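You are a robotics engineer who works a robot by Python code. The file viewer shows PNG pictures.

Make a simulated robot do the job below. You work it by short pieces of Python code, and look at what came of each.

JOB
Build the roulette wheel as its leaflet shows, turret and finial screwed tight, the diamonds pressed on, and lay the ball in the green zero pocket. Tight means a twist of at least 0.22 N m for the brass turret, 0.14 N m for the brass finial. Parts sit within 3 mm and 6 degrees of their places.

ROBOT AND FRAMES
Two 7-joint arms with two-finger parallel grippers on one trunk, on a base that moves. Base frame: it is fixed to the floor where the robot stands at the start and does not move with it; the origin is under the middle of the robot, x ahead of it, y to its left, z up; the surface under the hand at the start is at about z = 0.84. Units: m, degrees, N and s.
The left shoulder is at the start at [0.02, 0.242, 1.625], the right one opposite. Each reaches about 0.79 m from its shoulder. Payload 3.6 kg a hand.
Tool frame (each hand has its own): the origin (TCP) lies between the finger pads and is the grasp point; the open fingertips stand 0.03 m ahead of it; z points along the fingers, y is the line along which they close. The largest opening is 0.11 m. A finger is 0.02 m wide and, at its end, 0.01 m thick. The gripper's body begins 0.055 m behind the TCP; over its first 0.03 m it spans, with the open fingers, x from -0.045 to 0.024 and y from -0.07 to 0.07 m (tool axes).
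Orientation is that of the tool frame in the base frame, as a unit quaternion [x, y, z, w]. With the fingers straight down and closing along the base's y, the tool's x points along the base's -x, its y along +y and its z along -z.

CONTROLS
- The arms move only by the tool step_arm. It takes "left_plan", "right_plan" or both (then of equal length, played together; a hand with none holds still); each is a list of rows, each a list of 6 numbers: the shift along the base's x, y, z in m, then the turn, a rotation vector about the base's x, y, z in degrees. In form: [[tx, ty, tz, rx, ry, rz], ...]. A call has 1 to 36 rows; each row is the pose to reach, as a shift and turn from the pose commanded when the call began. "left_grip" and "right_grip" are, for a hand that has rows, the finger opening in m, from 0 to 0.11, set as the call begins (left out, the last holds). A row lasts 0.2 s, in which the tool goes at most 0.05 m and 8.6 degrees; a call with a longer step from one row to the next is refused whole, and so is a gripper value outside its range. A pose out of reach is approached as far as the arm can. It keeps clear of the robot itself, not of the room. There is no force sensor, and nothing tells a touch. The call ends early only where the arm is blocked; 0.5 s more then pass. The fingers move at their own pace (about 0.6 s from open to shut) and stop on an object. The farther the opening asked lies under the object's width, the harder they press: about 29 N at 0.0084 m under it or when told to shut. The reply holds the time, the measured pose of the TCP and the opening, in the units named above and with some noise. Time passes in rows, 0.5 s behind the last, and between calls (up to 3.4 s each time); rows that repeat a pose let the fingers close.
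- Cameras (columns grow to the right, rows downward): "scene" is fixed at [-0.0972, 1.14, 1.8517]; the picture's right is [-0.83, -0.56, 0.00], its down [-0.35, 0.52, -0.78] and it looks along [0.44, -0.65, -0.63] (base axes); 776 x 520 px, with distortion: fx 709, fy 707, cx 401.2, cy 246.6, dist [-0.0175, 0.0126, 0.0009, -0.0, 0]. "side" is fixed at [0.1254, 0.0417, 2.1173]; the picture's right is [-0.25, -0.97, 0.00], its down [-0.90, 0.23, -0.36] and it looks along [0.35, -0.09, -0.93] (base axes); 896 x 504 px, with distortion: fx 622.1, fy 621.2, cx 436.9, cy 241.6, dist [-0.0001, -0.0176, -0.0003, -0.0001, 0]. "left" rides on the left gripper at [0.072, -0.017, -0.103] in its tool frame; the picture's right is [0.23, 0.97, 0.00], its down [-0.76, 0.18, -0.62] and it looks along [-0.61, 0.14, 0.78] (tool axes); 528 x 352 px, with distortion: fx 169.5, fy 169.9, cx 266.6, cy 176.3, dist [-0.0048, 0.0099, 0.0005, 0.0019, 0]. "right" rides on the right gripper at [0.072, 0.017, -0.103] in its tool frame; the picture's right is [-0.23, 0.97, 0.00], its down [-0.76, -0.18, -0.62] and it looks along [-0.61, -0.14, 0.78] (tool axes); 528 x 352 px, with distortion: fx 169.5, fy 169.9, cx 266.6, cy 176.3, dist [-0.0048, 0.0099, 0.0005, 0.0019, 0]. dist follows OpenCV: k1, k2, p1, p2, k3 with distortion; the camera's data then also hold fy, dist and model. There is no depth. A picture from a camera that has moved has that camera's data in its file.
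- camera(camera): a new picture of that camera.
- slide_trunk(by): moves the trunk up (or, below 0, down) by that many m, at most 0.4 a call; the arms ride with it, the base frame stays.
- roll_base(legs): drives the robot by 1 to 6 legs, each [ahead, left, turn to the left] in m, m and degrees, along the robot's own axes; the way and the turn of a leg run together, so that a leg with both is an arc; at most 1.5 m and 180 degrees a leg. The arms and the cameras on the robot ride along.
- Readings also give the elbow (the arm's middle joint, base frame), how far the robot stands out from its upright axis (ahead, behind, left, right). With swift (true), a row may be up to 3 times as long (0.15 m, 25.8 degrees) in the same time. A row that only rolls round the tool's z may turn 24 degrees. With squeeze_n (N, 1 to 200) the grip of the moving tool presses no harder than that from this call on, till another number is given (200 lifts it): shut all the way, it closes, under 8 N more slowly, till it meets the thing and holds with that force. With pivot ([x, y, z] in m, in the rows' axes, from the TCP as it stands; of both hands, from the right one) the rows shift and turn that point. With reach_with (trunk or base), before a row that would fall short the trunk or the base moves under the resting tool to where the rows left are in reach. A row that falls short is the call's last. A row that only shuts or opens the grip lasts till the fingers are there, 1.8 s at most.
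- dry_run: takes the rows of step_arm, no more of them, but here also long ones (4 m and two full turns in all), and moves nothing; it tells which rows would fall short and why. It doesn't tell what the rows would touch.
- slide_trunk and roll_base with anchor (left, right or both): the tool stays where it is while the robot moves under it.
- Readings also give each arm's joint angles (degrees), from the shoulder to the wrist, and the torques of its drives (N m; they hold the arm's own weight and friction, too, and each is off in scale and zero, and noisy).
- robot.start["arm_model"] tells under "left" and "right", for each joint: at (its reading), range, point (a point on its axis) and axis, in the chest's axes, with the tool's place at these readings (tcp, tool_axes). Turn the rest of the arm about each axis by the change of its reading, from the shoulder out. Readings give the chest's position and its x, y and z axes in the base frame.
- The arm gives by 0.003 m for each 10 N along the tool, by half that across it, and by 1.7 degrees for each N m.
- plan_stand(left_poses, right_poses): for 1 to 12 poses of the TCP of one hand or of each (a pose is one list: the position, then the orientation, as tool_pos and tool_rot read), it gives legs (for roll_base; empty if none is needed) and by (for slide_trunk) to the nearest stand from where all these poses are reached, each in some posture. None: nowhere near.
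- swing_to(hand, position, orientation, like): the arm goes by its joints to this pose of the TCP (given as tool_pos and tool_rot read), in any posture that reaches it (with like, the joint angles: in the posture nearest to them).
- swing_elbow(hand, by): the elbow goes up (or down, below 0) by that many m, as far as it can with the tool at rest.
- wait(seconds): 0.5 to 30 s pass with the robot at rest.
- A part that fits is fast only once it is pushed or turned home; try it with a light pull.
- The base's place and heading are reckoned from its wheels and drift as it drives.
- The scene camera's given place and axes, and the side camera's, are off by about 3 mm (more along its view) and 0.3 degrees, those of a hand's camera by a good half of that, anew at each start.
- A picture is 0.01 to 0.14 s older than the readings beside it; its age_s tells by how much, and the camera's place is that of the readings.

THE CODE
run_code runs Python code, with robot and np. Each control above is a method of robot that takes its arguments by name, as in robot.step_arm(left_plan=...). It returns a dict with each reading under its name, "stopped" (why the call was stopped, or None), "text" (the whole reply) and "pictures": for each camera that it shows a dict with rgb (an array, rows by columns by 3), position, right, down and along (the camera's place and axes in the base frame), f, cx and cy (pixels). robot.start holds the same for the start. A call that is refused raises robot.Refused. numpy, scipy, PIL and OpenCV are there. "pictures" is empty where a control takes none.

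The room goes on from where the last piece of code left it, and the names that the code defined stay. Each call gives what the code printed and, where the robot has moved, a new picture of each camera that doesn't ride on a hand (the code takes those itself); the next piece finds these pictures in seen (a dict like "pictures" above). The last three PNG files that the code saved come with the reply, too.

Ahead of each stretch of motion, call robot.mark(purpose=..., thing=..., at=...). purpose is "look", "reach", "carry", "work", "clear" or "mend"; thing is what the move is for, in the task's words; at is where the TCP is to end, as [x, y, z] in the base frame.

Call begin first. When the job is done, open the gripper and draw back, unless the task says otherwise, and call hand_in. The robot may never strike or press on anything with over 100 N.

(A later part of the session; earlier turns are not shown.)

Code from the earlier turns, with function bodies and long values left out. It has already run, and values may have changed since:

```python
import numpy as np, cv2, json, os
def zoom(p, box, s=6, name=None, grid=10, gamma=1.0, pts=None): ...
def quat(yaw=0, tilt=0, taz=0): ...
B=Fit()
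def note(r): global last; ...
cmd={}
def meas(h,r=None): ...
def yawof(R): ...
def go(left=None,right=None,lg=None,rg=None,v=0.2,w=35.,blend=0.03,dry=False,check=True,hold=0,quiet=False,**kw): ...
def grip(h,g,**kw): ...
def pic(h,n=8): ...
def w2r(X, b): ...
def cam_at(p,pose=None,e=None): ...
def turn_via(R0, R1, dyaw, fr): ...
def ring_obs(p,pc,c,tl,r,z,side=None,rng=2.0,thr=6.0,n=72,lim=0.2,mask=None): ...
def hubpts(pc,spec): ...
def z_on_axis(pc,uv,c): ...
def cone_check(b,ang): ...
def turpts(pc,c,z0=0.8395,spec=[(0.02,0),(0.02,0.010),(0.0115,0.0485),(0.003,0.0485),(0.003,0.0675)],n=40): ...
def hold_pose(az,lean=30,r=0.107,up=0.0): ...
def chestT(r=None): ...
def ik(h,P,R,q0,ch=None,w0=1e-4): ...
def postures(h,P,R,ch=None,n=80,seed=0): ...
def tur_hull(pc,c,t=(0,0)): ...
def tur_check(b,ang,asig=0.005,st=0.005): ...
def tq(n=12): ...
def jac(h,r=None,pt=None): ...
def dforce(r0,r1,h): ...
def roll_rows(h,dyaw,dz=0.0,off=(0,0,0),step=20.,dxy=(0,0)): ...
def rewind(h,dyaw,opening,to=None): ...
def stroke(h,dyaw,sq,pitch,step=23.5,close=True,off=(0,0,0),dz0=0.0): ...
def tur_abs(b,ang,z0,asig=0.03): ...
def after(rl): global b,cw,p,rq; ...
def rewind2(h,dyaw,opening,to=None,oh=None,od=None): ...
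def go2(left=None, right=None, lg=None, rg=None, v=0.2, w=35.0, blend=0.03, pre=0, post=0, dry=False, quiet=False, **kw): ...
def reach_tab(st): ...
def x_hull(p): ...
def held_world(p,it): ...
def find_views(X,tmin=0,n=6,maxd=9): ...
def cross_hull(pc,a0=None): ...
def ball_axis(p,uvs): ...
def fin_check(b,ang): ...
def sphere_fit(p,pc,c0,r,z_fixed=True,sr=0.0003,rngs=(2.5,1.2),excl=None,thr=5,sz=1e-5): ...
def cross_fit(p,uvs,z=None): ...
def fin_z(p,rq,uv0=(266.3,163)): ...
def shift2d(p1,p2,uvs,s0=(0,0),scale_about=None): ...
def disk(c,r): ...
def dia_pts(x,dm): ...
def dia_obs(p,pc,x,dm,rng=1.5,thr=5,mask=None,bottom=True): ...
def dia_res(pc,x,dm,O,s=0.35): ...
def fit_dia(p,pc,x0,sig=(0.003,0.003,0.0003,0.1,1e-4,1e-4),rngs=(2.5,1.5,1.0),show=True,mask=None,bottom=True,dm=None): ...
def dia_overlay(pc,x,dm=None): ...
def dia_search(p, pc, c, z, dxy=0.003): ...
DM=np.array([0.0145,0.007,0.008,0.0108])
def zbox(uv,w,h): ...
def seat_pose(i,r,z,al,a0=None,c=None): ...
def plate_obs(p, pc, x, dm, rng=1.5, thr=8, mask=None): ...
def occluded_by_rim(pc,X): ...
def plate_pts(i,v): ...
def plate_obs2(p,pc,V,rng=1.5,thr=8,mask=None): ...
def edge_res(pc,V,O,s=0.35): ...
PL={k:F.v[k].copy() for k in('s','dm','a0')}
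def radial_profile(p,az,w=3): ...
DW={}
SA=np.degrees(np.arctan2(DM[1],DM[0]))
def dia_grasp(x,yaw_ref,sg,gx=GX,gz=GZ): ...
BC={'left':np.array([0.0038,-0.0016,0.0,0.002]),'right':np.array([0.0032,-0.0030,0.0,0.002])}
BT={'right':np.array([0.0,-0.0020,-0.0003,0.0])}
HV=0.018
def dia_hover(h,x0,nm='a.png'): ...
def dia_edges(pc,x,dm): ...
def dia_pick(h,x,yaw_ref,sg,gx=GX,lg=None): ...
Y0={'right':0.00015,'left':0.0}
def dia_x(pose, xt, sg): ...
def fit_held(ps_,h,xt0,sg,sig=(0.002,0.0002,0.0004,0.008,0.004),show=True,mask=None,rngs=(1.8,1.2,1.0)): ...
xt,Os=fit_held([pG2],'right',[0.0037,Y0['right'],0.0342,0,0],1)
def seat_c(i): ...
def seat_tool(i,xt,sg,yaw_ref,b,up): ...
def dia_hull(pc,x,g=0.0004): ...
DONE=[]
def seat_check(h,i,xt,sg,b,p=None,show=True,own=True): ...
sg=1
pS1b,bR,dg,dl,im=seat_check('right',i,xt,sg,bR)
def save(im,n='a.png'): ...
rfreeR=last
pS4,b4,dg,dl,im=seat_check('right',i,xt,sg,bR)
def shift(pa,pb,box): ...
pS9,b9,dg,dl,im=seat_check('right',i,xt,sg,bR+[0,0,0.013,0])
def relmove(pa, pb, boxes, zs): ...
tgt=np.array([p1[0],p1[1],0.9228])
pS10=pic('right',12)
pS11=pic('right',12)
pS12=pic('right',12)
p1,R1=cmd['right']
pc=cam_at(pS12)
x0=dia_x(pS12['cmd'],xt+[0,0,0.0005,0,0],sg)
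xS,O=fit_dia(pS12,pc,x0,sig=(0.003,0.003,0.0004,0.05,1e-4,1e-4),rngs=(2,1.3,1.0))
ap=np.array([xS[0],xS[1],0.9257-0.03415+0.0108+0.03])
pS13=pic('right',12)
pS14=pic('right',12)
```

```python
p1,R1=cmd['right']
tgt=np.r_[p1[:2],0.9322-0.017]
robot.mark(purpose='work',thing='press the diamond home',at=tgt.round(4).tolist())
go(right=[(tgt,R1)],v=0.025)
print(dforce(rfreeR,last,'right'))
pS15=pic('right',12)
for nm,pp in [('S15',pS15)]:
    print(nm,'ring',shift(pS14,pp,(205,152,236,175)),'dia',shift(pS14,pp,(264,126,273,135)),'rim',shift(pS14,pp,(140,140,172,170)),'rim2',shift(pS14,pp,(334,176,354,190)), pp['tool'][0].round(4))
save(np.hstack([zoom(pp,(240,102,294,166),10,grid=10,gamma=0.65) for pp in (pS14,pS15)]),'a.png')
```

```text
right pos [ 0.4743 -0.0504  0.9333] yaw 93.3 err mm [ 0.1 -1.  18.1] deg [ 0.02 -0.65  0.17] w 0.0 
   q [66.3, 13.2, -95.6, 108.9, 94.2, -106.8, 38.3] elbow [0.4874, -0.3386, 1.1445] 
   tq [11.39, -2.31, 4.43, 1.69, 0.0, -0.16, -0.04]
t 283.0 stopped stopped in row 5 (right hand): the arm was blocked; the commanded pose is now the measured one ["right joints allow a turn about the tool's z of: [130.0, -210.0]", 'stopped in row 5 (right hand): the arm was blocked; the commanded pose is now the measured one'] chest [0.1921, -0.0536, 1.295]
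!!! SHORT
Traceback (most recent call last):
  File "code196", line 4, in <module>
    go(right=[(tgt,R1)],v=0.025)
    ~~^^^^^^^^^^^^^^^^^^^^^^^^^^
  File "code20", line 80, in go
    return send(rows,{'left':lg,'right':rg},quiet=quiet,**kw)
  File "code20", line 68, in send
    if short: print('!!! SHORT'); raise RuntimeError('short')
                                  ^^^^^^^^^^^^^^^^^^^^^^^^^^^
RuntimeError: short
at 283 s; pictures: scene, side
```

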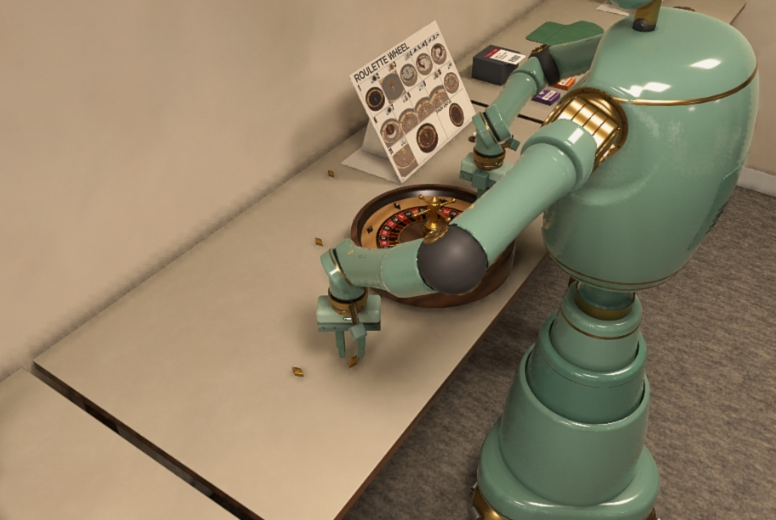

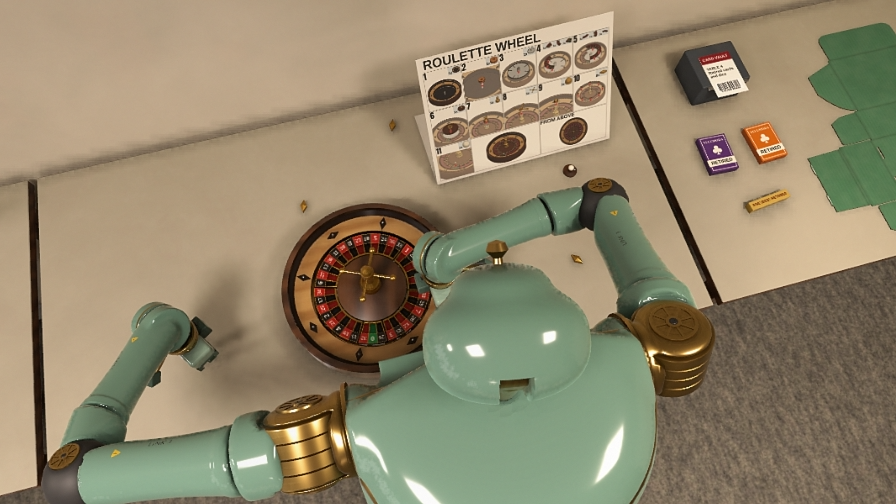

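```python
cmd['right']=meas('right')
pS15=pic('right',12)
for nm,pp in [('S15',pS15)]:
    print(nm,'ring',shift(pS14,pp,(205,152,236,175)),'dia',shift(pS14,pp,(264,126,273,135)),'rim',shift(pS14,pp,(140,140,172,170)),'rim2',shift(pS14,pp,(334,176,354,190)), pp['tool'][0].round(4))
save(np.hstack([zoom(pp,(250,116,284,150),16,grid=10,gamma=0.6) for pp in (pS14,pS15)]),'a.png')
print(last['text'])
```

```text
S15 ring [ 0.17 -2.05] dia [ 0.07 -2.62] rim [ 0.04 -2.44] rim2 [ 0.57 -1.29] [ 0.4743 -0.0504  0.9333]
t: 283.0
left_tool_pos: [0.483, 0.4373, 0.8908]
left_tool_rot: [0.462, 0.887, 0.0, 0.004]
left_gripper_width: 0.024
left_joint angles: [25.9, 83.0, -57.3, 101.7, 93.0, -67.0, -15.9]
left_joint torques: [5.14, 10.45, 5.68, 0.29, -0.11, 0.16, 0.09]
left_elbow: [0.2518, 0.4943, 1.2409]
right_tool_pos: [0.4743, -0.0504, 0.9333]
right_tool_rot: [0.727, -0.686, 0.004, -0.004]
right_gripper_width: 0.0
right_joint angles: [66.3, 13.2, -95.6, 108.9, 94.2, -106.8, 38.3]
right_joint torques: [11.39, -2.31, 4.43, 1.69, 0.0, -0.16, -0.04]
right_elbow: [0.4874, -0.3386, 1.1445]
right joints allow a turn about the tool's z of: [130.0, -210.0]
trunk travel left (down, up): [-0.409, 0.354]
robot x, y, heading: [0.1649, -0.0569, -0.0]
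stands out: [0.388, 0.306, 0.61, 0.339]
chest position: [0.1921, -0.0536, 1.295]
chest axes: [[0.9977, 0.0009, -0.0673], [-0.0009, 1.0, 0.0], [0.0673, 0.0001, 0.9977]]
stopped in row 5 (right hand): the arm was blocked; the commanded pose is now the measured one
at 283 s; pictures: a.png
```

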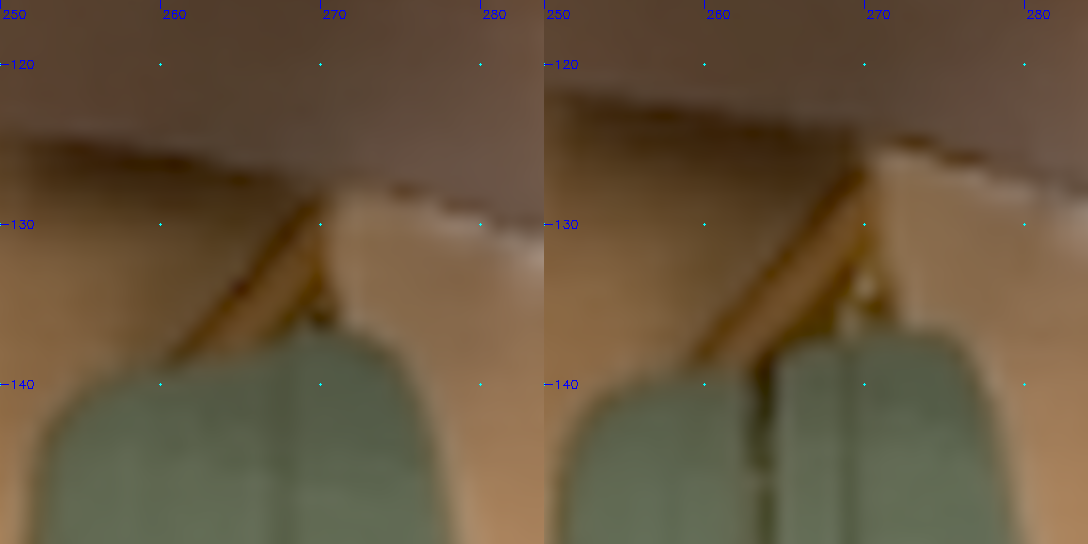

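```python
P13,R13=pS13['cmd']
robot.mark(purpose='reach',thing='the diamond, to try it with a light pull',at=P13.round(4).tolist())
p1,R1=cmd['right']
go(right=[(np.r_[p1[:2],P13[2]],R13),(P13,R13)],rg=0.017,v=0.03,blend=0.002)
pS16=pic('right',12)
pp=pS16
print('ring',shift(pS13,pp,(205,148,236,172)),'num',shift(pS13,pp,(259,157,272,172)),'dia',shift(pS13,pp,(262,124,273,134)),shift(pS13,pp,(259,140,273,152)),'rim',shift(pS13,pp,(140,140,172,170)),'rim2',shift(pS13,pp,(334,170,354,186)), pp['tool'][0].round(4))
save(np.hstack([zoom(pp,(250,116,284,164),16,grid=10,gamma=0.6) for pp in (pS13,pS16)]),'a.png')
```

```text
right pos [ 0.4751 -0.044   0.9354] yaw 93.2 err mm [ 0.4  1.2 -2. ] deg [-0.17  0.16  0.01] w 0.017 
   q [66.7, 12.4, -95.4, 108.2, 95.3, -106.9, 38.3] elbow [0.4889, -0.3329, 1.1491] 
   tq [12.65, -2.95, 5.07, 2.88, 0.05, -0.01, -0.03]
t 284.1 stopped None ["right joints allow a turn about the tool's z of: [130.0, -210.0]"] chest [0.193, -0.0519, 1.2951]
ring [ 0.55 -0.5 ] num [ 0.93 -0.4 ] dia [ 0.64 -0.87] [ 0.82 -0.83] rim [ 0.07 -0.41] rim2 [ 1.5  -0.68] [ 0.4751 -0.044   0.9354]
at 284 s; pictures: scene, side, a.png
```

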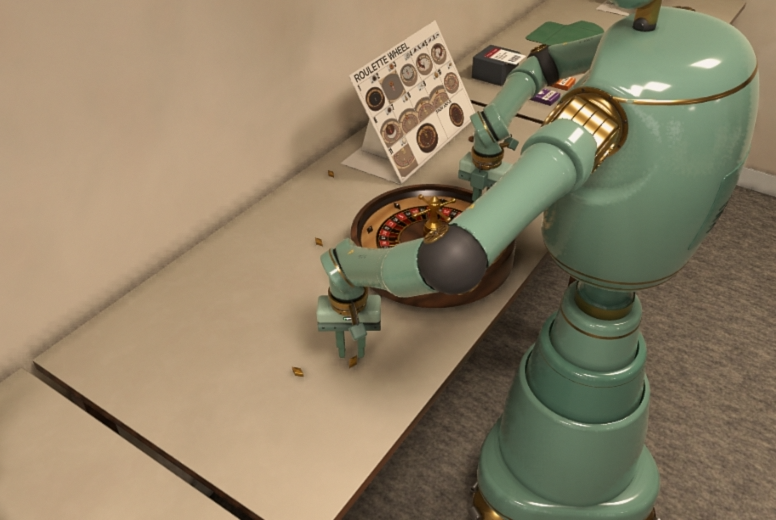

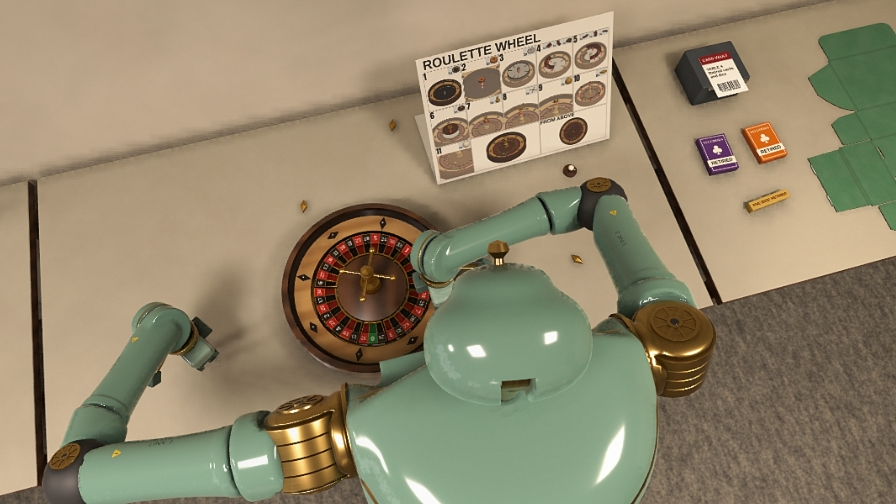

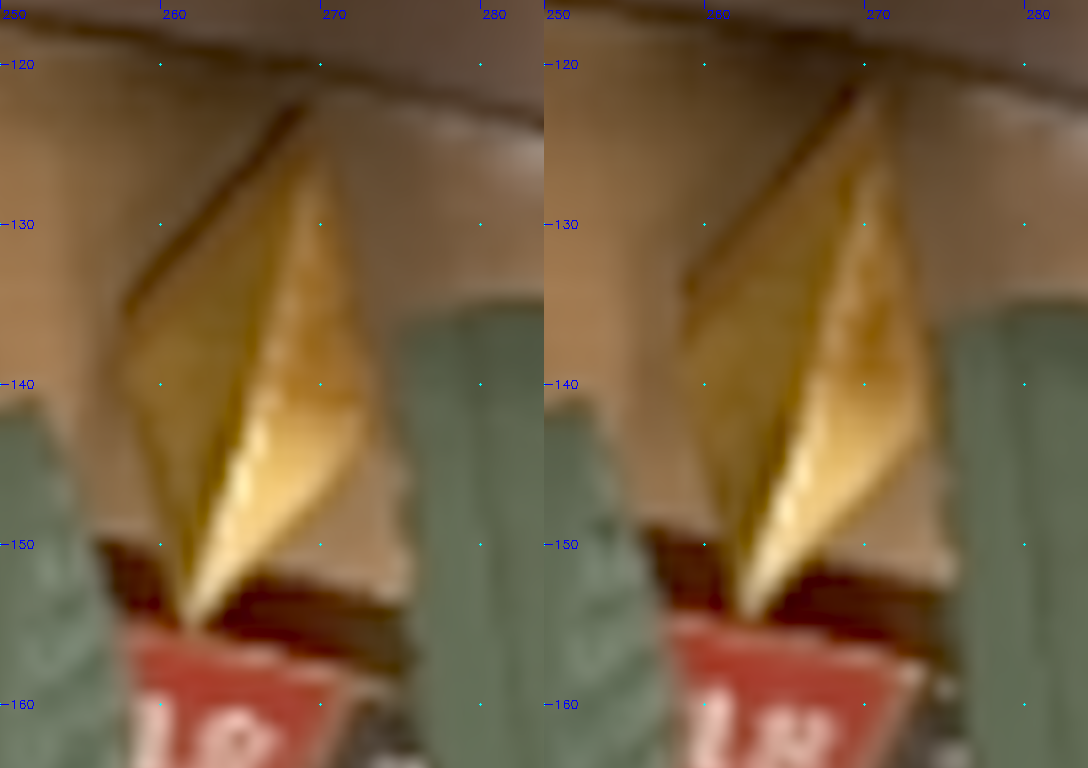

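```python
p1,R1=cmd['right']
pc=cam_at(pS16); x0=xS.copy(); x0[2]=0.9257-0.03415+0.002; x0[:2]+=[-0.0014,-0.0019]
xS2,O=fit_dia(pS16,pc,x0,sig=(0.003,0.003,0.0004,0.05,1e-4,1e-4),rngs=(2,1.3,1.0))
print(R1.inv().apply(xS2[:3]-p1)*1000)
g=np.array([p1[0]-0.0003,p1[1]-0.0008,0.9255])
Rg=quat(np.degrees(xS2[3])+SA); print(yawof(Rg))
Rg=quat(0.5*(yawof(Rg)+yawof(R1)))
robot.mark(purpose='reach',thing='the diamond, to try it with a light pull',at=g.round(4).tolist())
go(right=[(g,Rg)],v=0.03)
pS17a=pic('right',12)
grip('right',0.0,squeeze_n=1.5)
pS17=pic('right',12)
robot.mark(purpose='work',thing='try the diamond with a light pull',at=(g+[0,0,0.003]).round(4).tolist())
go(right=[(g+[0,0,0.003],Rg)],v=0.012)
pS18=pic('right',12)
for nm,pp in [('S17a',pS17a),('S17',pS17),('S18',pS18)]:
    print(nm,'ring',shift(pS4,pp,(205,152,236,175)),'num',shift(pS4,pp,(262,160,272,174)),'dia',shift(pS4,pp,(264,124,273,134)),shift(pS4,pp,(259,148,270,163)),'rim',shift(pS4,pp,(140,140,172,170)), pp['tool'][0].round(4))
save(np.hstack([zoom(pp,(245,112,289,176),10,grid=10,gamma=0.65) for pp in (pS17a,pS17,pS18)]),'a.png')
```

```text
dia [ 0.4741 -0.0493  0.8935] ang 65.9 tilt [ 0. -0.] sd [0.09 0.22 0.38] [0.4 0.  0. ] rms 0.57 68
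[ 3.97850304  0.83559209 43.88069669]
91.70617772083448
right pos [ 0.4763 -0.0462  0.9239] yaw 92.8 err mm [ 1.9 -0.2 -1.6] deg [-0.17  0.16  0.33] w 0.017 
   q [65.3, 12.5, -95.8, 107.0, 93.3, -105.8, 37.5] elbow [0.4841, -0.333, 1.1437] 
   tq [11.79, -3.28, 5.27, 2.34, 0.02, 0.07, -0.05]
t 285.3 stopped None ["right joints allow a turn about the tool's z of: [130.0, -210.0]"] chest [0.1929, -0.0522, 1.2951]
right pos [ 0.4745 -0.0458  0.9229] yaw 92.3 err mm [ 0.1  0.2 -2.6] deg [-0.01  0.32 -0.16] w 0.0132 
   q [65.2, 12.5, -95.8, 107.0, 93.3, -105.7, 38.0] elbow [0.4864, -0.3377, 1.1439] 
   tq [13.14, -1.93, 5.33, 2.3, -0.31, -0.32, -0.04]
t 285.8 stopped None ["right joints allow a turn about the tool's z of: [130.0, -210.0]"] chest [0.1928, -0.0521, 1.2951]
right pos [ 0.4743 -0.0444  0.926 ] yaw 92.3 err mm [-0.1  1.6 -2.5] deg [-0.17  0.32 -0.16] w 0.0133 
   q [65.5, 12.3, -95.8, 107.0, 93.8, -105.9, 38.2] elbow [0.4831, -0.3295, 1.1424] 
   tq [14.07, -3.17, 6.03, 2.0, -0.47, -0.26, -0.03]
t 286.8 stopped None ["right joints allow a turn about the tool's z of: [130.0, -210.0]"] chest [0.1925, -0.0523, 1.2951]
S17a ring [0.9  1.23] num [1.23 0.83] dia [1.17 0.8 ] [1.06 0.87] rim [0.69 1.74] [ 0.4763 -0.0462  0.9239]
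S17 ring [0.26 1.93] num [0.57 1.3 ] dia [0.   0.96] [0.07 1.2 ] rim [-0.04  3.  ] [ 0.4745 -0.0458  0.9229]
S18 ring [0.53 0.44] num [ 0.56 -0.29] dia [-0.1  -0.54] [ 0.06 -0.51] rim [0.87 1.45] [ 0.4743 -0.0444  0.926 ]
at 294 s; pictures: scene, side, a.png
```

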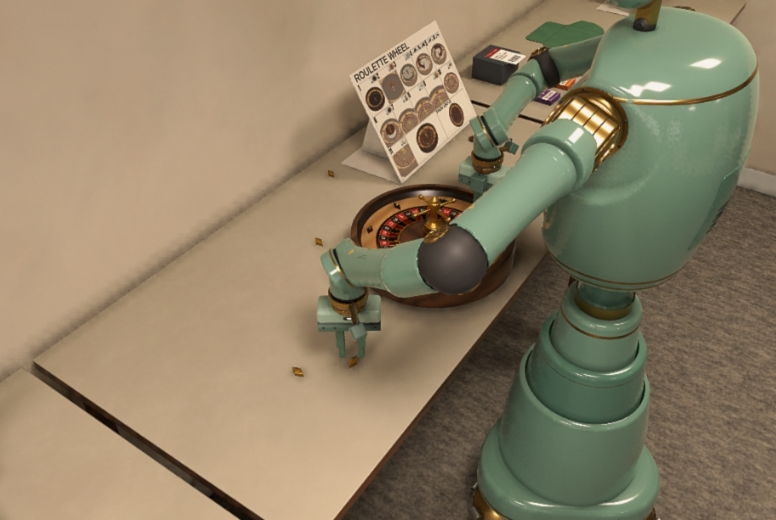

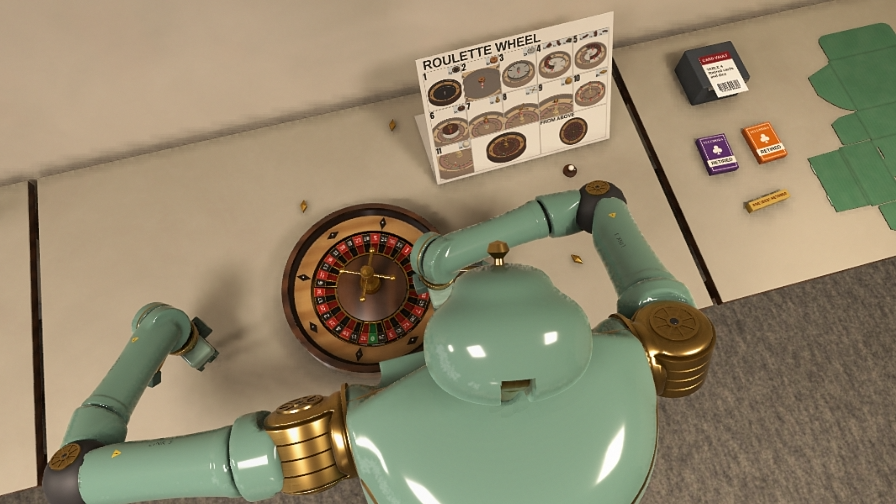

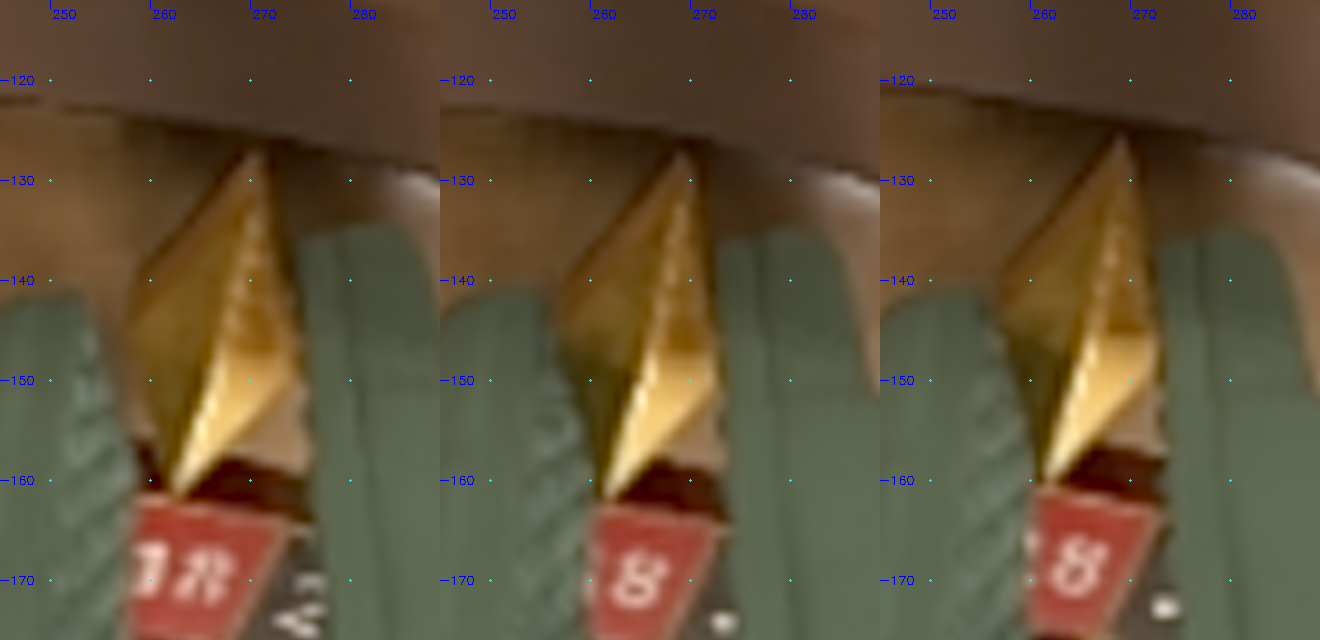

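```python
p1,R1=cmd['right']
t_=p1+[-0.0004,0,0.0024]
robot.mark(purpose='work',thing='try the diamond with a light pull',at=t_.round(4).tolist())
go2(right=[(t_,R1)],rg=0.0,v=0.012,pre=1,squeeze_n=4.5)
print(dforce(rfreeR,last,'right'))
pS19=pic('right',12)
for nm,pp in [('S18',pS18),('S19',pS19)]:
    print(nm,'ring',shift(pS4,pp,(205,152,236,175)),'num',shift(pS4,pp,(262,160,272,174)),'dia',shift(pS4,pp,(264,124,273,134)),shift(pS4,pp,(259,148,270,163)),'rim',shift(pS4,pp,(140,140,172,170)), pp['tool'][0].round(4))
save(np.hstack([zoom(pp,(245,112,289,176),10,grid=10,gamma=0.65) for pp in (pS18,pS19)]),'a.png')
```

```text
right pos [ 0.475  -0.0451  0.9269] yaw 92.3 err mm [ 1.   0.9 -4. ] deg [-0.01  0.32 -0.16] w 0.0132 
   q [65.6, 12.5, -95.7, 107.3, 93.9, -105.9, 38.3] elbow [0.4831, -0.3295, 1.1424] 
   tq [15.09, -3.89, 6.92, 2.66, -0.4, -0.16, 0.01]
t 296.6 stopped None ["right joints allow a turn about the tool's z of: [130.0, -210.0]"] chest [0.1928, -0.0522, 1.2951]
[2.4 0.8 4.6]
S18 ring [0.53 0.44] num [ 0.56 -0.29] dia [-0.1  -0.54] [ 0.06 -0.51] rim [0.87 1.45] [ 0.4743 -0.0444  0.926 ]
S19 ring [ 0.62 -0.02] num [ 0.49 -0.83] dia [-0.25 -0.96] [-0.05 -0.99] rim [1.24 1.09] [ 0.475  -0.0451  0.9269]
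at 297 s; pictures: scene, side, a.png
```

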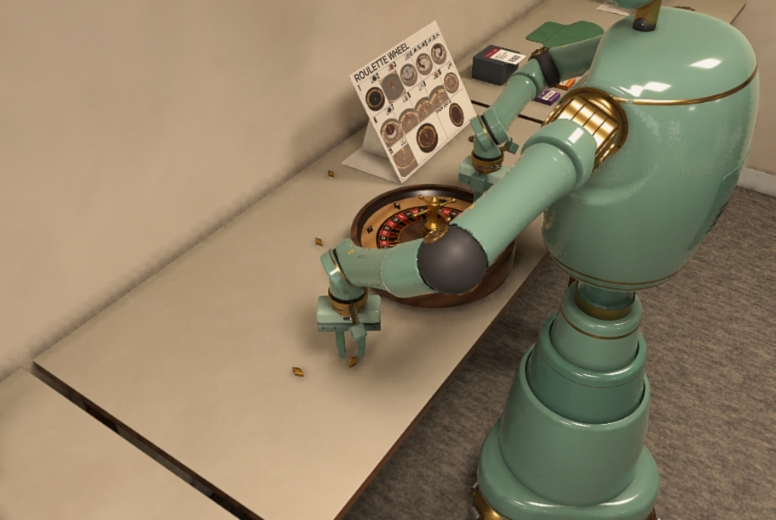

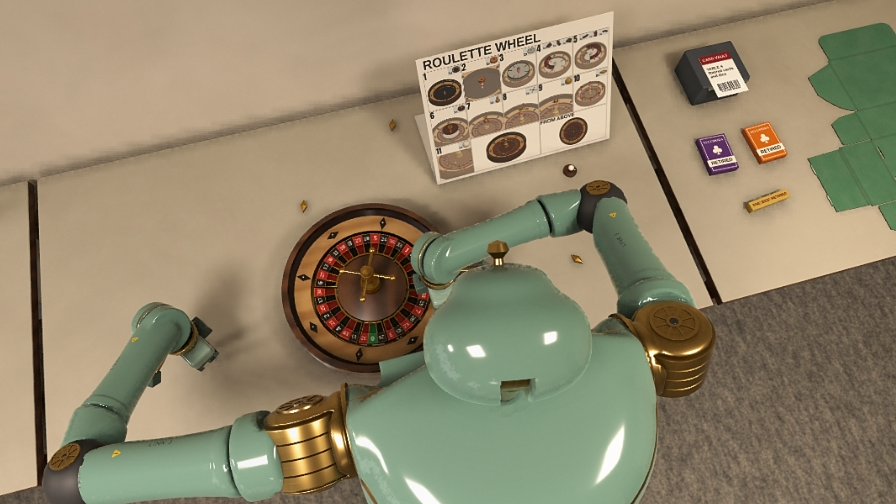

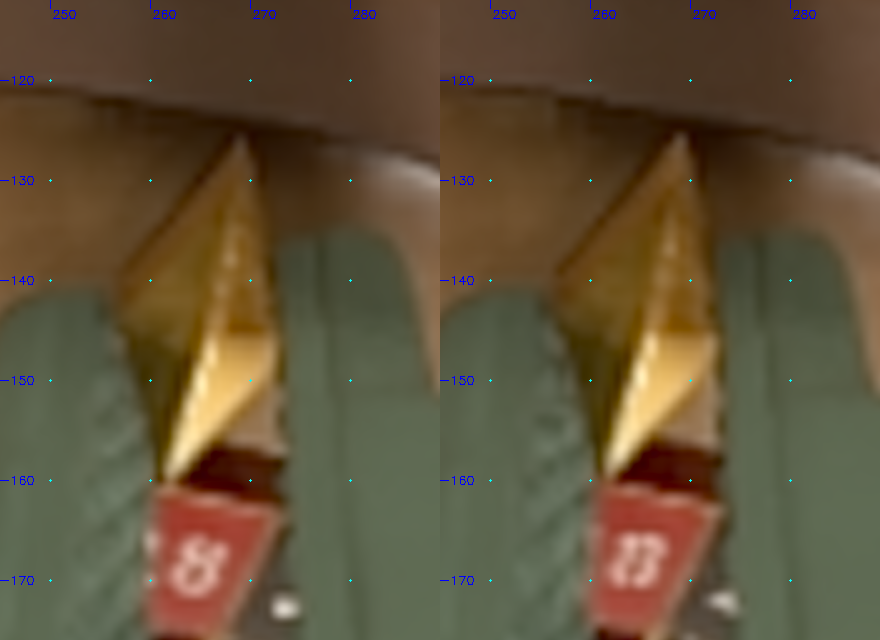

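```python
DONE.append(6)
cmd['right']=(cmd['right'][0]+[0.0012,0.0008,-0.0016],cmd['right'][1])
print(DW if not isinstance(DW,dict) else {k:np.round(v,4) for k,v in DW.items()}); print(BT,BC)
```

```text
{'d1': array([ 0.925 , -0.0536,  0.8395,  2.9409,  0.    ,  0.    ]), 'd2': array([ 0.7694,  0.1873,  0.8397,  2.8713, -0.    , -0.    ]), 'd3': array([ 0.5554,  0.5136,  0.8395, -0.0692,  0.    , -0.    ]), 'd4': array([ 0.4853,  0.4362,  0.8396,  1.7357,  0.    , -0.    ]), 'd5': array([ 0.4475, -0.2722,  0.8398,  2.1236, -0.    , -0.    ]), 'd6': array([ 0.495 , -0.3642,  0.8393,  0.6106,  0.    ,  0.    ]), 'd7': array([ 0.5111, -0.4821,  0.8395,  1.1164, -0.    , -0.    ]), 'd8': array([ 0.5477, -0.555 ,  0.8395,  0.8877, -0.    , -0.    ]), 'd1s': array([ 0.9257, -0.0537,  0.8395,  2.9474, -0.    ,  0.    ])}
{'right': array([ 0.    , -0.002 , -0.0003,  0.    ])} {'left': array([ 0.0038, -0.0016,  0.    ,  0.002 ]), 'right': array([ 0.0032, -0.003 ,  0.    ,  0.002 ])}
at 297 s; pictures: none, as the robot has not moved
```

```python
def dcmd(k,b):
    x=DW[k].copy(); x[:3]=w2r(x[:3],b); x[3]-=b[3]; return x
xR=dcmd('d6',BT['right']); sgR=1
g,Rg=dia_grasp(xR,61,sgR); hv=g+[0,0,HV]
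robot.mark(purpose='reach',thing='second diamond',at=g.round(4).tolist())
p0,R0=cmd['right']
W_=[(p0+[0,0,0.018],R0),(p0+[0.002,-0.01,0.04],R0),(np.r_[0.482,-0.16,0.968],turn_via(R0,Rg,yawof(Rg)-yawof(R0),0.35)),(np.r_[hv[0],hv[1]+0.04,0.935],turn_via(R0,Rg,yawof(Rg)-yawof(R0),0.9)),(hv+[0,0,0.012],Rg),(hv,Rg)]
go2(right=W_,rg=0.024,v=0.2,pre=1,blend=0.02,squeeze_n=200)
pD,xR2,im=dia_hover('right',xR); print((xR2-xR)[:3]*1000,np.degrees(xR2[3]-xR[3]))
save(im,'a.png')
```

```text
right pos [ 0.4952 -0.3604  0.8911] yaw 60.7 err mm [-1.3 -0.8 -0.1] deg [ 0.14  0.21 -0.09] w 0.0243 
   q [56.3, 66.2, -89.4, 117.7, 82.6, -80.5, 19.8] elbow [0.335, -0.5674, 1.2015] 
   tq [8.81, 3.34, 4.34, 2.6, 0.03, -0.06, 0.02]
t 299.9 stopped None ["right joints allow a turn about the tool's z of: [150.0, -190.0]"] chest [0.1928, -0.0539, 1.2962]
dia [ 0.4936 -0.3607  0.841 ] ang 36.6 tilt [ 0. -0.] sd [0.26 0.25 0.63] [0.4 0.  0. ] rms 0.78 59
[-1.4390458   1.48294726  1.3839267 ] 1.6313051167798363
at 300 s; pictures: scene, side, a.png
```

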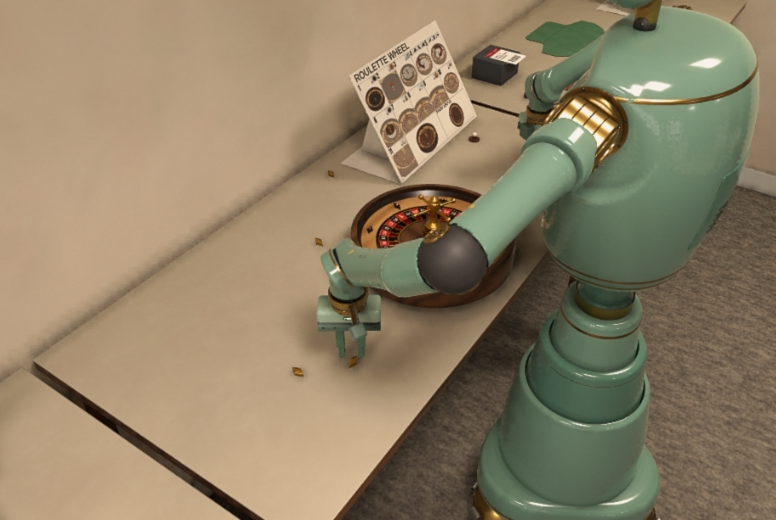

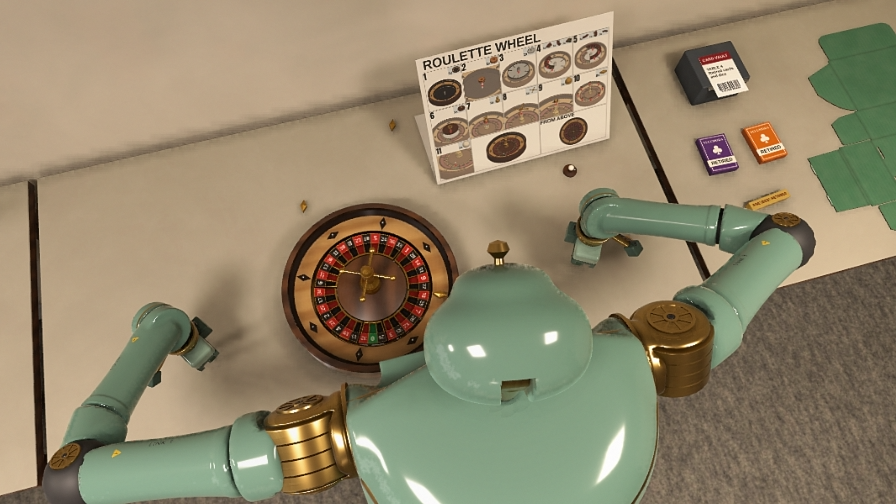

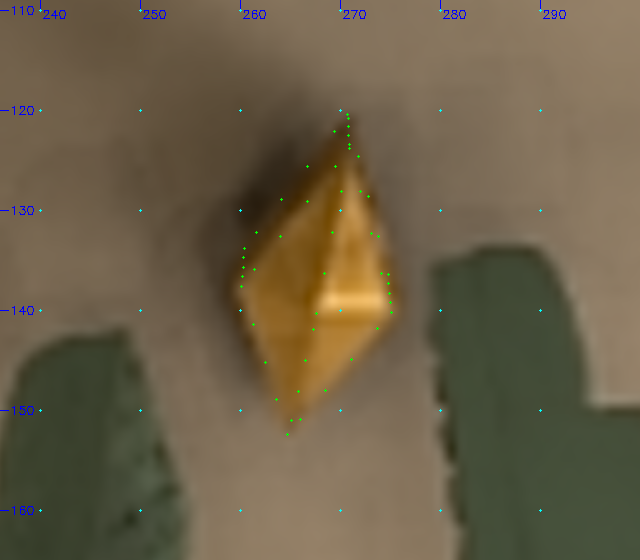

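```python
def clear_at(i,sg,yaw_ref,w,gx=0.0035,gz=0.004):
    P,R=seat_tool(i,np.array([gx,0,0.03+gz,0,0]),sg,yaw_ref,np.zeros(4),0); out=[]
    for sy in(-1,1):
        for sx in(-1,1):
            C=P+R.apply([sx*0.0094,sy*(w/2+0.01),0.03]); r=np.hypot(*(C[:2]-B.v['bc'][:2]))
            zt=np.interp(r,[0.125,0.158,0.167,0.1675],[0.8878,0.8917,0.902,0.913]); out.append((round(r,4),round((C[2]-zt)*1000,1)))
    return round(yawof(R),1),max(out)
for i_,sg_,y_ in [(7,1,48),(7,-1,-3),(5,-1,87),(5,1,138),(3,1,-131),(3,-1,-183),(4,-1,-48),(1,1,-40),(1,-1,-93)]:
    print(i_,sg_,[clear_at(i_,sg_,y_,w) for w in(0.0126,0.017)],'gx0',clear_at(i_,sg_,y_,0.017,0.0),'gx-3',clear_at(i_,sg_,y_,0.017,-0.003))
```

```text
7 1 [(np.float64(48.4), (np.float64(0.1592), np.float64(2.7))), (np.float64(48.4), (np.float64(0.1612), np.float64(0.4)))] gx0 (np.float64(48.4), (np.float64(0.1627), np.float64(-1.3))) gx-3 (np.float64(48.4), (np.float64(0.164), np.float64(-2.9)))
7 -1 [(np.float64(-3.1), (np.float64(0.1623), np.float64(-0.9))), (np.float64(-3.1), (np.float64(0.1642), np.float64(-3.1)))] gx0 (np.float64(-3.1), (np.float64(0.1627), np.float64(-1.3))) gx-3 (np.float64(-3.1), (np.float64(0.1614), np.float64(0.1)))
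5 -1 [(np.float64(86.9), (np.float64(0.1592), np.float64(2.7))), (np.float64(86.9), (np.float64(0.1612), np.float64(0.4)))] gx0 (np.float64(86.9), (np.float64(0.1627), np.float64(-1.3))) gx-3 (np.float64(86.9), (np.float64(0.164), np.float64(-2.9)))
5 1 [(np.float64(138.4), (np.float64(0.1623), np.float64(-0.9))), (np.float64(138.4), (np.float64(0.1642), np.float64(-3.1)))] gx0 (np.float64(138.4), (np.float64(0.1627), np.float64(-1.3))) gx-3 (np.float64(138.4), (np.float64(0.1614), np.float64(0.1)))
3 1 [(np.float64(-131.6), (np.float64(0.1592), np.float64(2.7))), (np.float64(-131.6), (np.float64(0.1612), np.float64(0.4)))] gx0 (np.float64(-131.6), (np.float64(0.1627), np.float64(-1.3))) gx-3 (np.float64(-131.6), (np.float64(0.164), np.float64(-2.9)))
3 -1 [(np.float64(176.9), (np.float64(0.1623), np.float64(-0.9))), (np.float64(176.9), (np.float64(0.1642), np.float64(-3.1)))] gx0 (np.float64(176.9), (np.float64(0.1627), np.float64(-1.3))) gx-3 (np.float64(176.9), (np.float64(0.1614), np.float64(0.1)))
4 -1 [(np.float64(-48.1), (np.float64(0.1548), np.float64(4.4))), (np.float64(-48.1), (np.float64(0.1559), np.float64(4.2)))] gx0 (np.float64(-48.1), (np.float64(0.1589), np.float64(3.0))) gx-3 (np.float64(-48.1), (np.float64(0.1615), np.float64(-0.0)))
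1 1 [(np.float64(-41.6), (np.float64(0.1623), np.float64(-0.9))), (np.float64(-41.6), (np.float64(0.1642), np.float64(-3.1)))] gx0 (np.float64(-41.6), (np.float64(0.1627), np.float64(-1.3))) gx-3 (np.float64(-41.6), (np.float64(0.1614), np.float64(0.1)))
1 -1 [(np.float64(-93.1), (np.float64(0.1592), np.float64(2.7))), (np.float64(-93.1), (np.float64(0.1612), np.float64(0.4)))] gx0 (np.float64(-93.1), (np.float64(0.1627), np.float64(-1.3))) gx-3 (np.float64(-93.1), (np.float64(0.164), np.float64(-2.9)))
at 300 s; pictures: none, as the robot has not moved
```

```python
def set_z(p,x,z):
    # slide the fitted diamond along the line of sight to height z
    c=cam_at(p)['position']; y=np.array(x,float).copy(); t=(z-c[2])/(x[2]-c[2]); y[:3]=c+(np.array(x[:3])-c)*t; return y
def pick_fit(h,x,yaw_ref,sg,gx=0.004,zt=0.8395):
    p,it,im=dia_pick(h,x,yaw_ref,sg,gx)
    xt,Os=fit_held([p],h,[it[0][0],Y0[h],p['tool'][0][2]-zt,0,0],sg)
    return p,xt,im
xR3=set_z(pD,xR2,0.8402)
pP,xt,im=pick_fit('right',xR3,61,sgR)
save(im,'a.png'); print(xt)
```

```text
right pos [ 0.4956 -0.3587  0.8754] yaw 62.0 err mm [-0.1 -1.8  1.6] deg [ 0.18  0.37 -0.38] w 0.0127 
   q [54.7, 64.4, -89.9, 115.2, 80.5, -78.6, 17.6] elbow [0.3359, -0.5627, 1.1947] 
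   tq [9.03, 3.81, 4.48, 2.45, 0.1, 0.02, -0.05]
t 301.6 stopped None ["right joints allow a turn about the tool's z of: [150.0, -190.0]"] chest [0.1928, -0.0539, 1.2962]
dia [ 0.4941 -0.3601  0.8401] ang 38.0 tilt [0.8 0.3] sd [0.29 0.25 0.61] [0.4 0.5 0.6] rms 0.91 59
in tool [ 3.51 -0.12 33.74] turn vs flush 1.4 by table z 35.90
held [ 2.91 -0.31 35.5 ] [ 0.74 -0.12] sd [0.23 0.12 0.38] rms 0.82 [57]
[ 0.00290658 -0.00030801  0.0354981   0.01296601 -0.00201397]
at 302 s; pictures: scene, side, a.png
```

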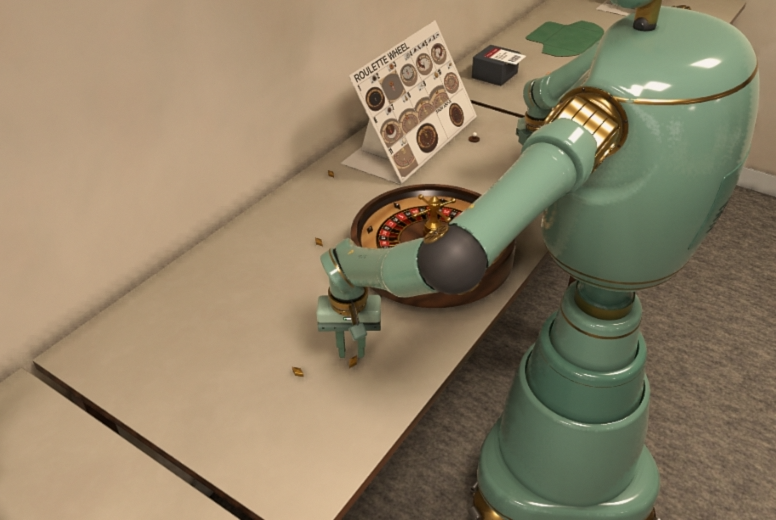

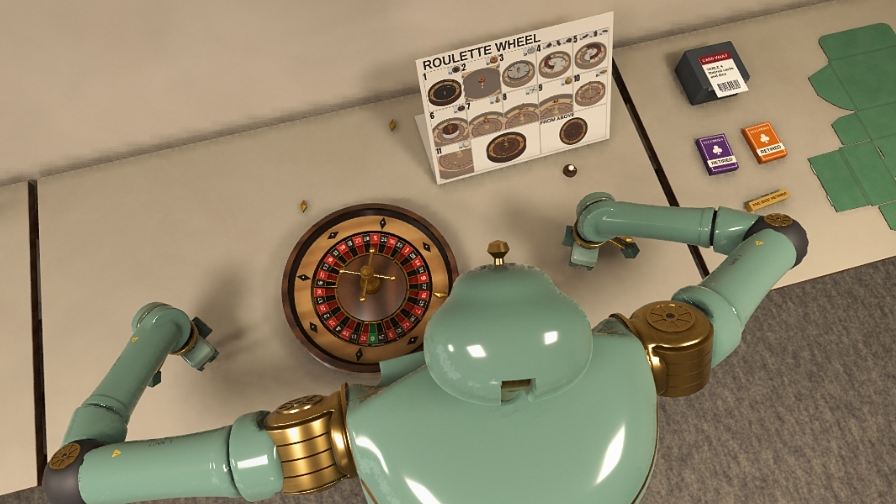

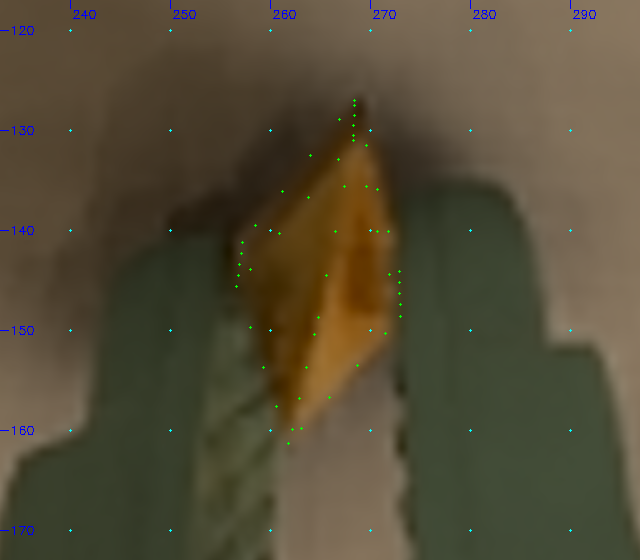

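```python
i=7; sg=sgR; xt[3]=0.008; xt[1]=-0.0001
def to_seat(h,i,xt,sg,yaw_ref,b,up=0.007,zt=0.965,via=None,lift=0.03):
    tg,Rt=seat_tool(i,xt,sg,yaw_ref,b,up); p0,R0=cmd[h]; c=np.r_[B.v['bc'][:2]]
    dy=(yawof(Rt)-yawof(R0)+180)%360-180
    # cross the rim high, come down straight
    d=p0[:2]-tg[:2]; L=np.linalg.norm(d); u=d/L
    s=next(s for s in np.arange(0,L,0.002) if np.linalg.norm(tg[:2]+u*s-c)>0.225) if np.linalg.norm(p0[:2]-c)>0.23 else L*0.8
    W_=[(p0+[0,0,lift],R0),(np.r_[tg[:2]+u*min(s,L*0.85),zt],turn_via(R0,Rt,dy,0.75)),(np.r_[tg[:2],zt+0.002],Rt),(tg+[0,0,0.012],Rt),(tg,Rt)]
    return W_,tg,Rt
W_,tg,Rt=to_seat('right',i,xt,sg,48,bR+[0,0,0.001,0])
print([w[0].round(3) for w in W_])
robot.mark(purpose='carry',thing='second diamond to its peg',at=(tg-[0,0,0.007]).round(4).tolist())
go(right=W_,v=0.16,blend=0.02)
rfreeR=last
pH,bR7,dg,dl,im=seat_check('right',i,xt,sg,bR+[0,0,0.001,0])
xtb,Os=fit_held([pH],'right',xt,sg)
save(im,'a.png')
```

```text
[array([ 0.496, -0.357,  0.904]), array([ 0.557, -0.144,  0.965]), array([ 0.586, -0.046,  0.967]), array([ 0.586, -0.046,  0.946]), array([ 0.586, -0.046,  0.934])]
right pos [ 0.5858 -0.0447  0.9341] yaw 48.3 err mm [ 0.2  1.5 -0.2] deg [ 0.15 -0.06 -0.  ] w 0.0127 
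   q [70.3, 9.6, -91.2, 85.8, 98.0, -100.2, 60.4] elbow [0.499, -0.3201, 1.1687] 
   tq [14.4, -3.3, 5.67, 1.89, 0.1, 0.07, -0.09]
t 304.9 stopped None ["right joints allow a turn about the tool's z of: [110.0, -230.0]"] chest [0.1929, -0.0536, 1.2962]
b [ 2.43 -1.32  0.41 -4.75] rotor -177.1 tilt [ 0.1  -0.03] 
  diamond-seat global [-0.46  1.22  7.46] local [0.1  1.53] n 17 sd [0.27 0.08] | tool axes: global [-0.6   1.16] local [-1.21  0.94] yaw 0.0
held [ 3.39  0.08 35.28] [0.54 0.  ] sd [0.23 0.14 0.39] rms 0.89 [48]
at 305 s; pictures: scene, side, a.png
```

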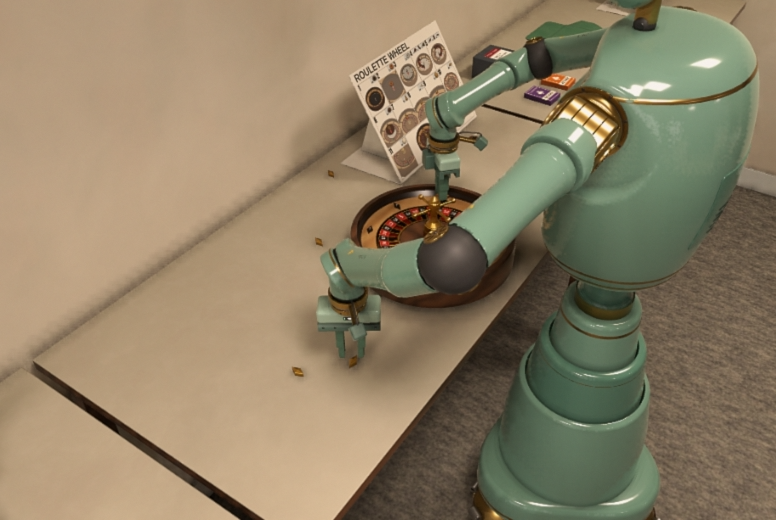

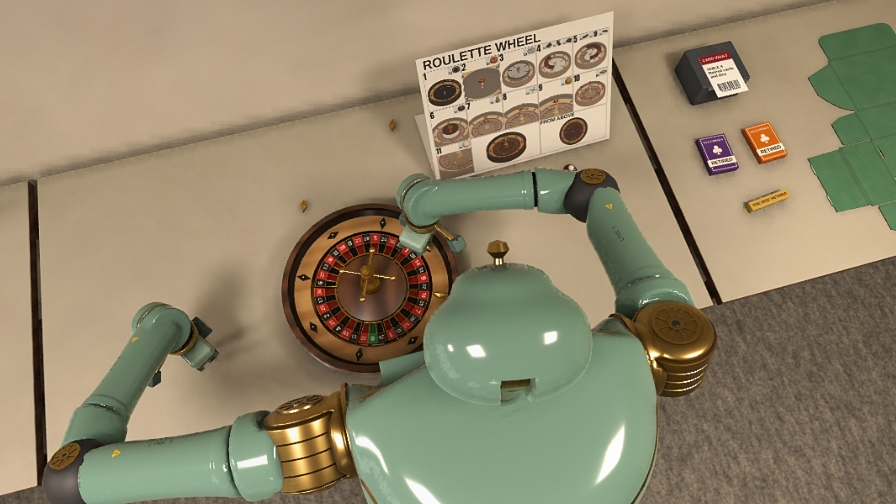

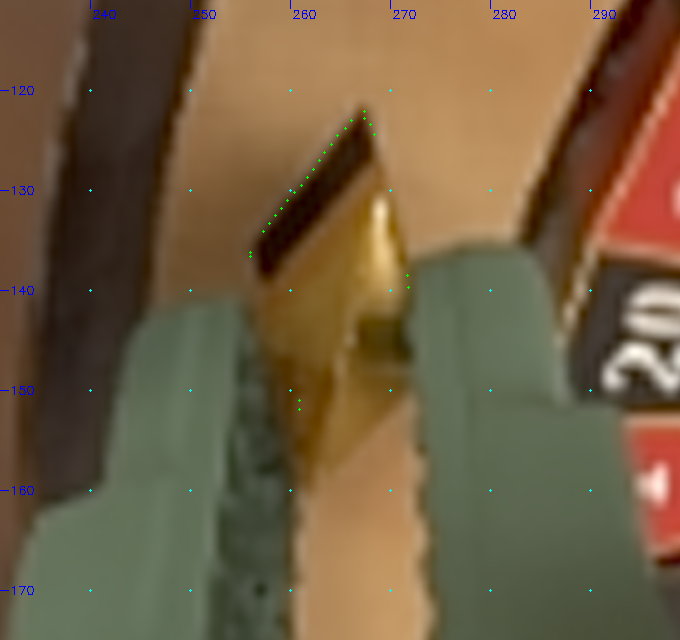

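```python
xt=0.5*(xt+xtb); xt[1]=0.0
def lower(h,i,xt,sg,b,ct,dz,thing,v=0.012):
    p0,R0=cmd[h]; c=R0.apply([ct[0]/1000,ct[1]/1000,0]); e=p0+c+[0,0,-dz/1000]; r0=last
    robot.mark(purpose='carry',thing=thing,at=e.round(4).tolist())
    go(**{h:[(p0+c+[0,0,-0.001],R0),(e,R0)]},v=v,blend=0.0005)
    print('err change',((meas(h)[0]-cmd[h][0])-(meas(h,r0)[0]-p0))*1000,'force',dforce(r0,last,h))
    return seat_check(h,i,xt,sg,b)
pL,b2,dg,dl,im=lower('right',i,xt,sg,bR7,(0.6,-1.05),6.8,'second diamond onto its peg')
save(im,'a.png')
```

```text
right pos [ 0.5856 -0.0465  0.9301] yaw 48.3 err mm [-0.4  0.8  2.6] deg [-0.  0. -0.] w 0.0127 
   q [69.8, 9.9, -91.3, 85.4, 97.5, -99.8, 59.7] elbow [0.4963, -0.3166, 1.1674] 
   tq [13.04, -2.76, 4.02, 0.78, -0.1, 0.11, -0.08]
t 305.9 stopped None ["right joints allow a turn about the tool's z of: [110.0, -230.0]"] chest [0.1923, -0.0538, 1.2963]
err change [-0.58410921 -0.6532829   2.8       ] force [ 1.2  0.5 -6.2]
b [ 2.63 -2.55  3.05 -4.5 ] rotor -177.1 tilt [ 0.13 -0.  ] 
  diamond-seat global [-0.1  -1.24  3.42] local [ 0.06 -1.38] n 4 sd [0.53 0.62] | tool axes: global [ 1.   -0.75] local [ 0.99 -0.96] yaw 0.1
at 306 s; pictures: scene, side, a.png
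```

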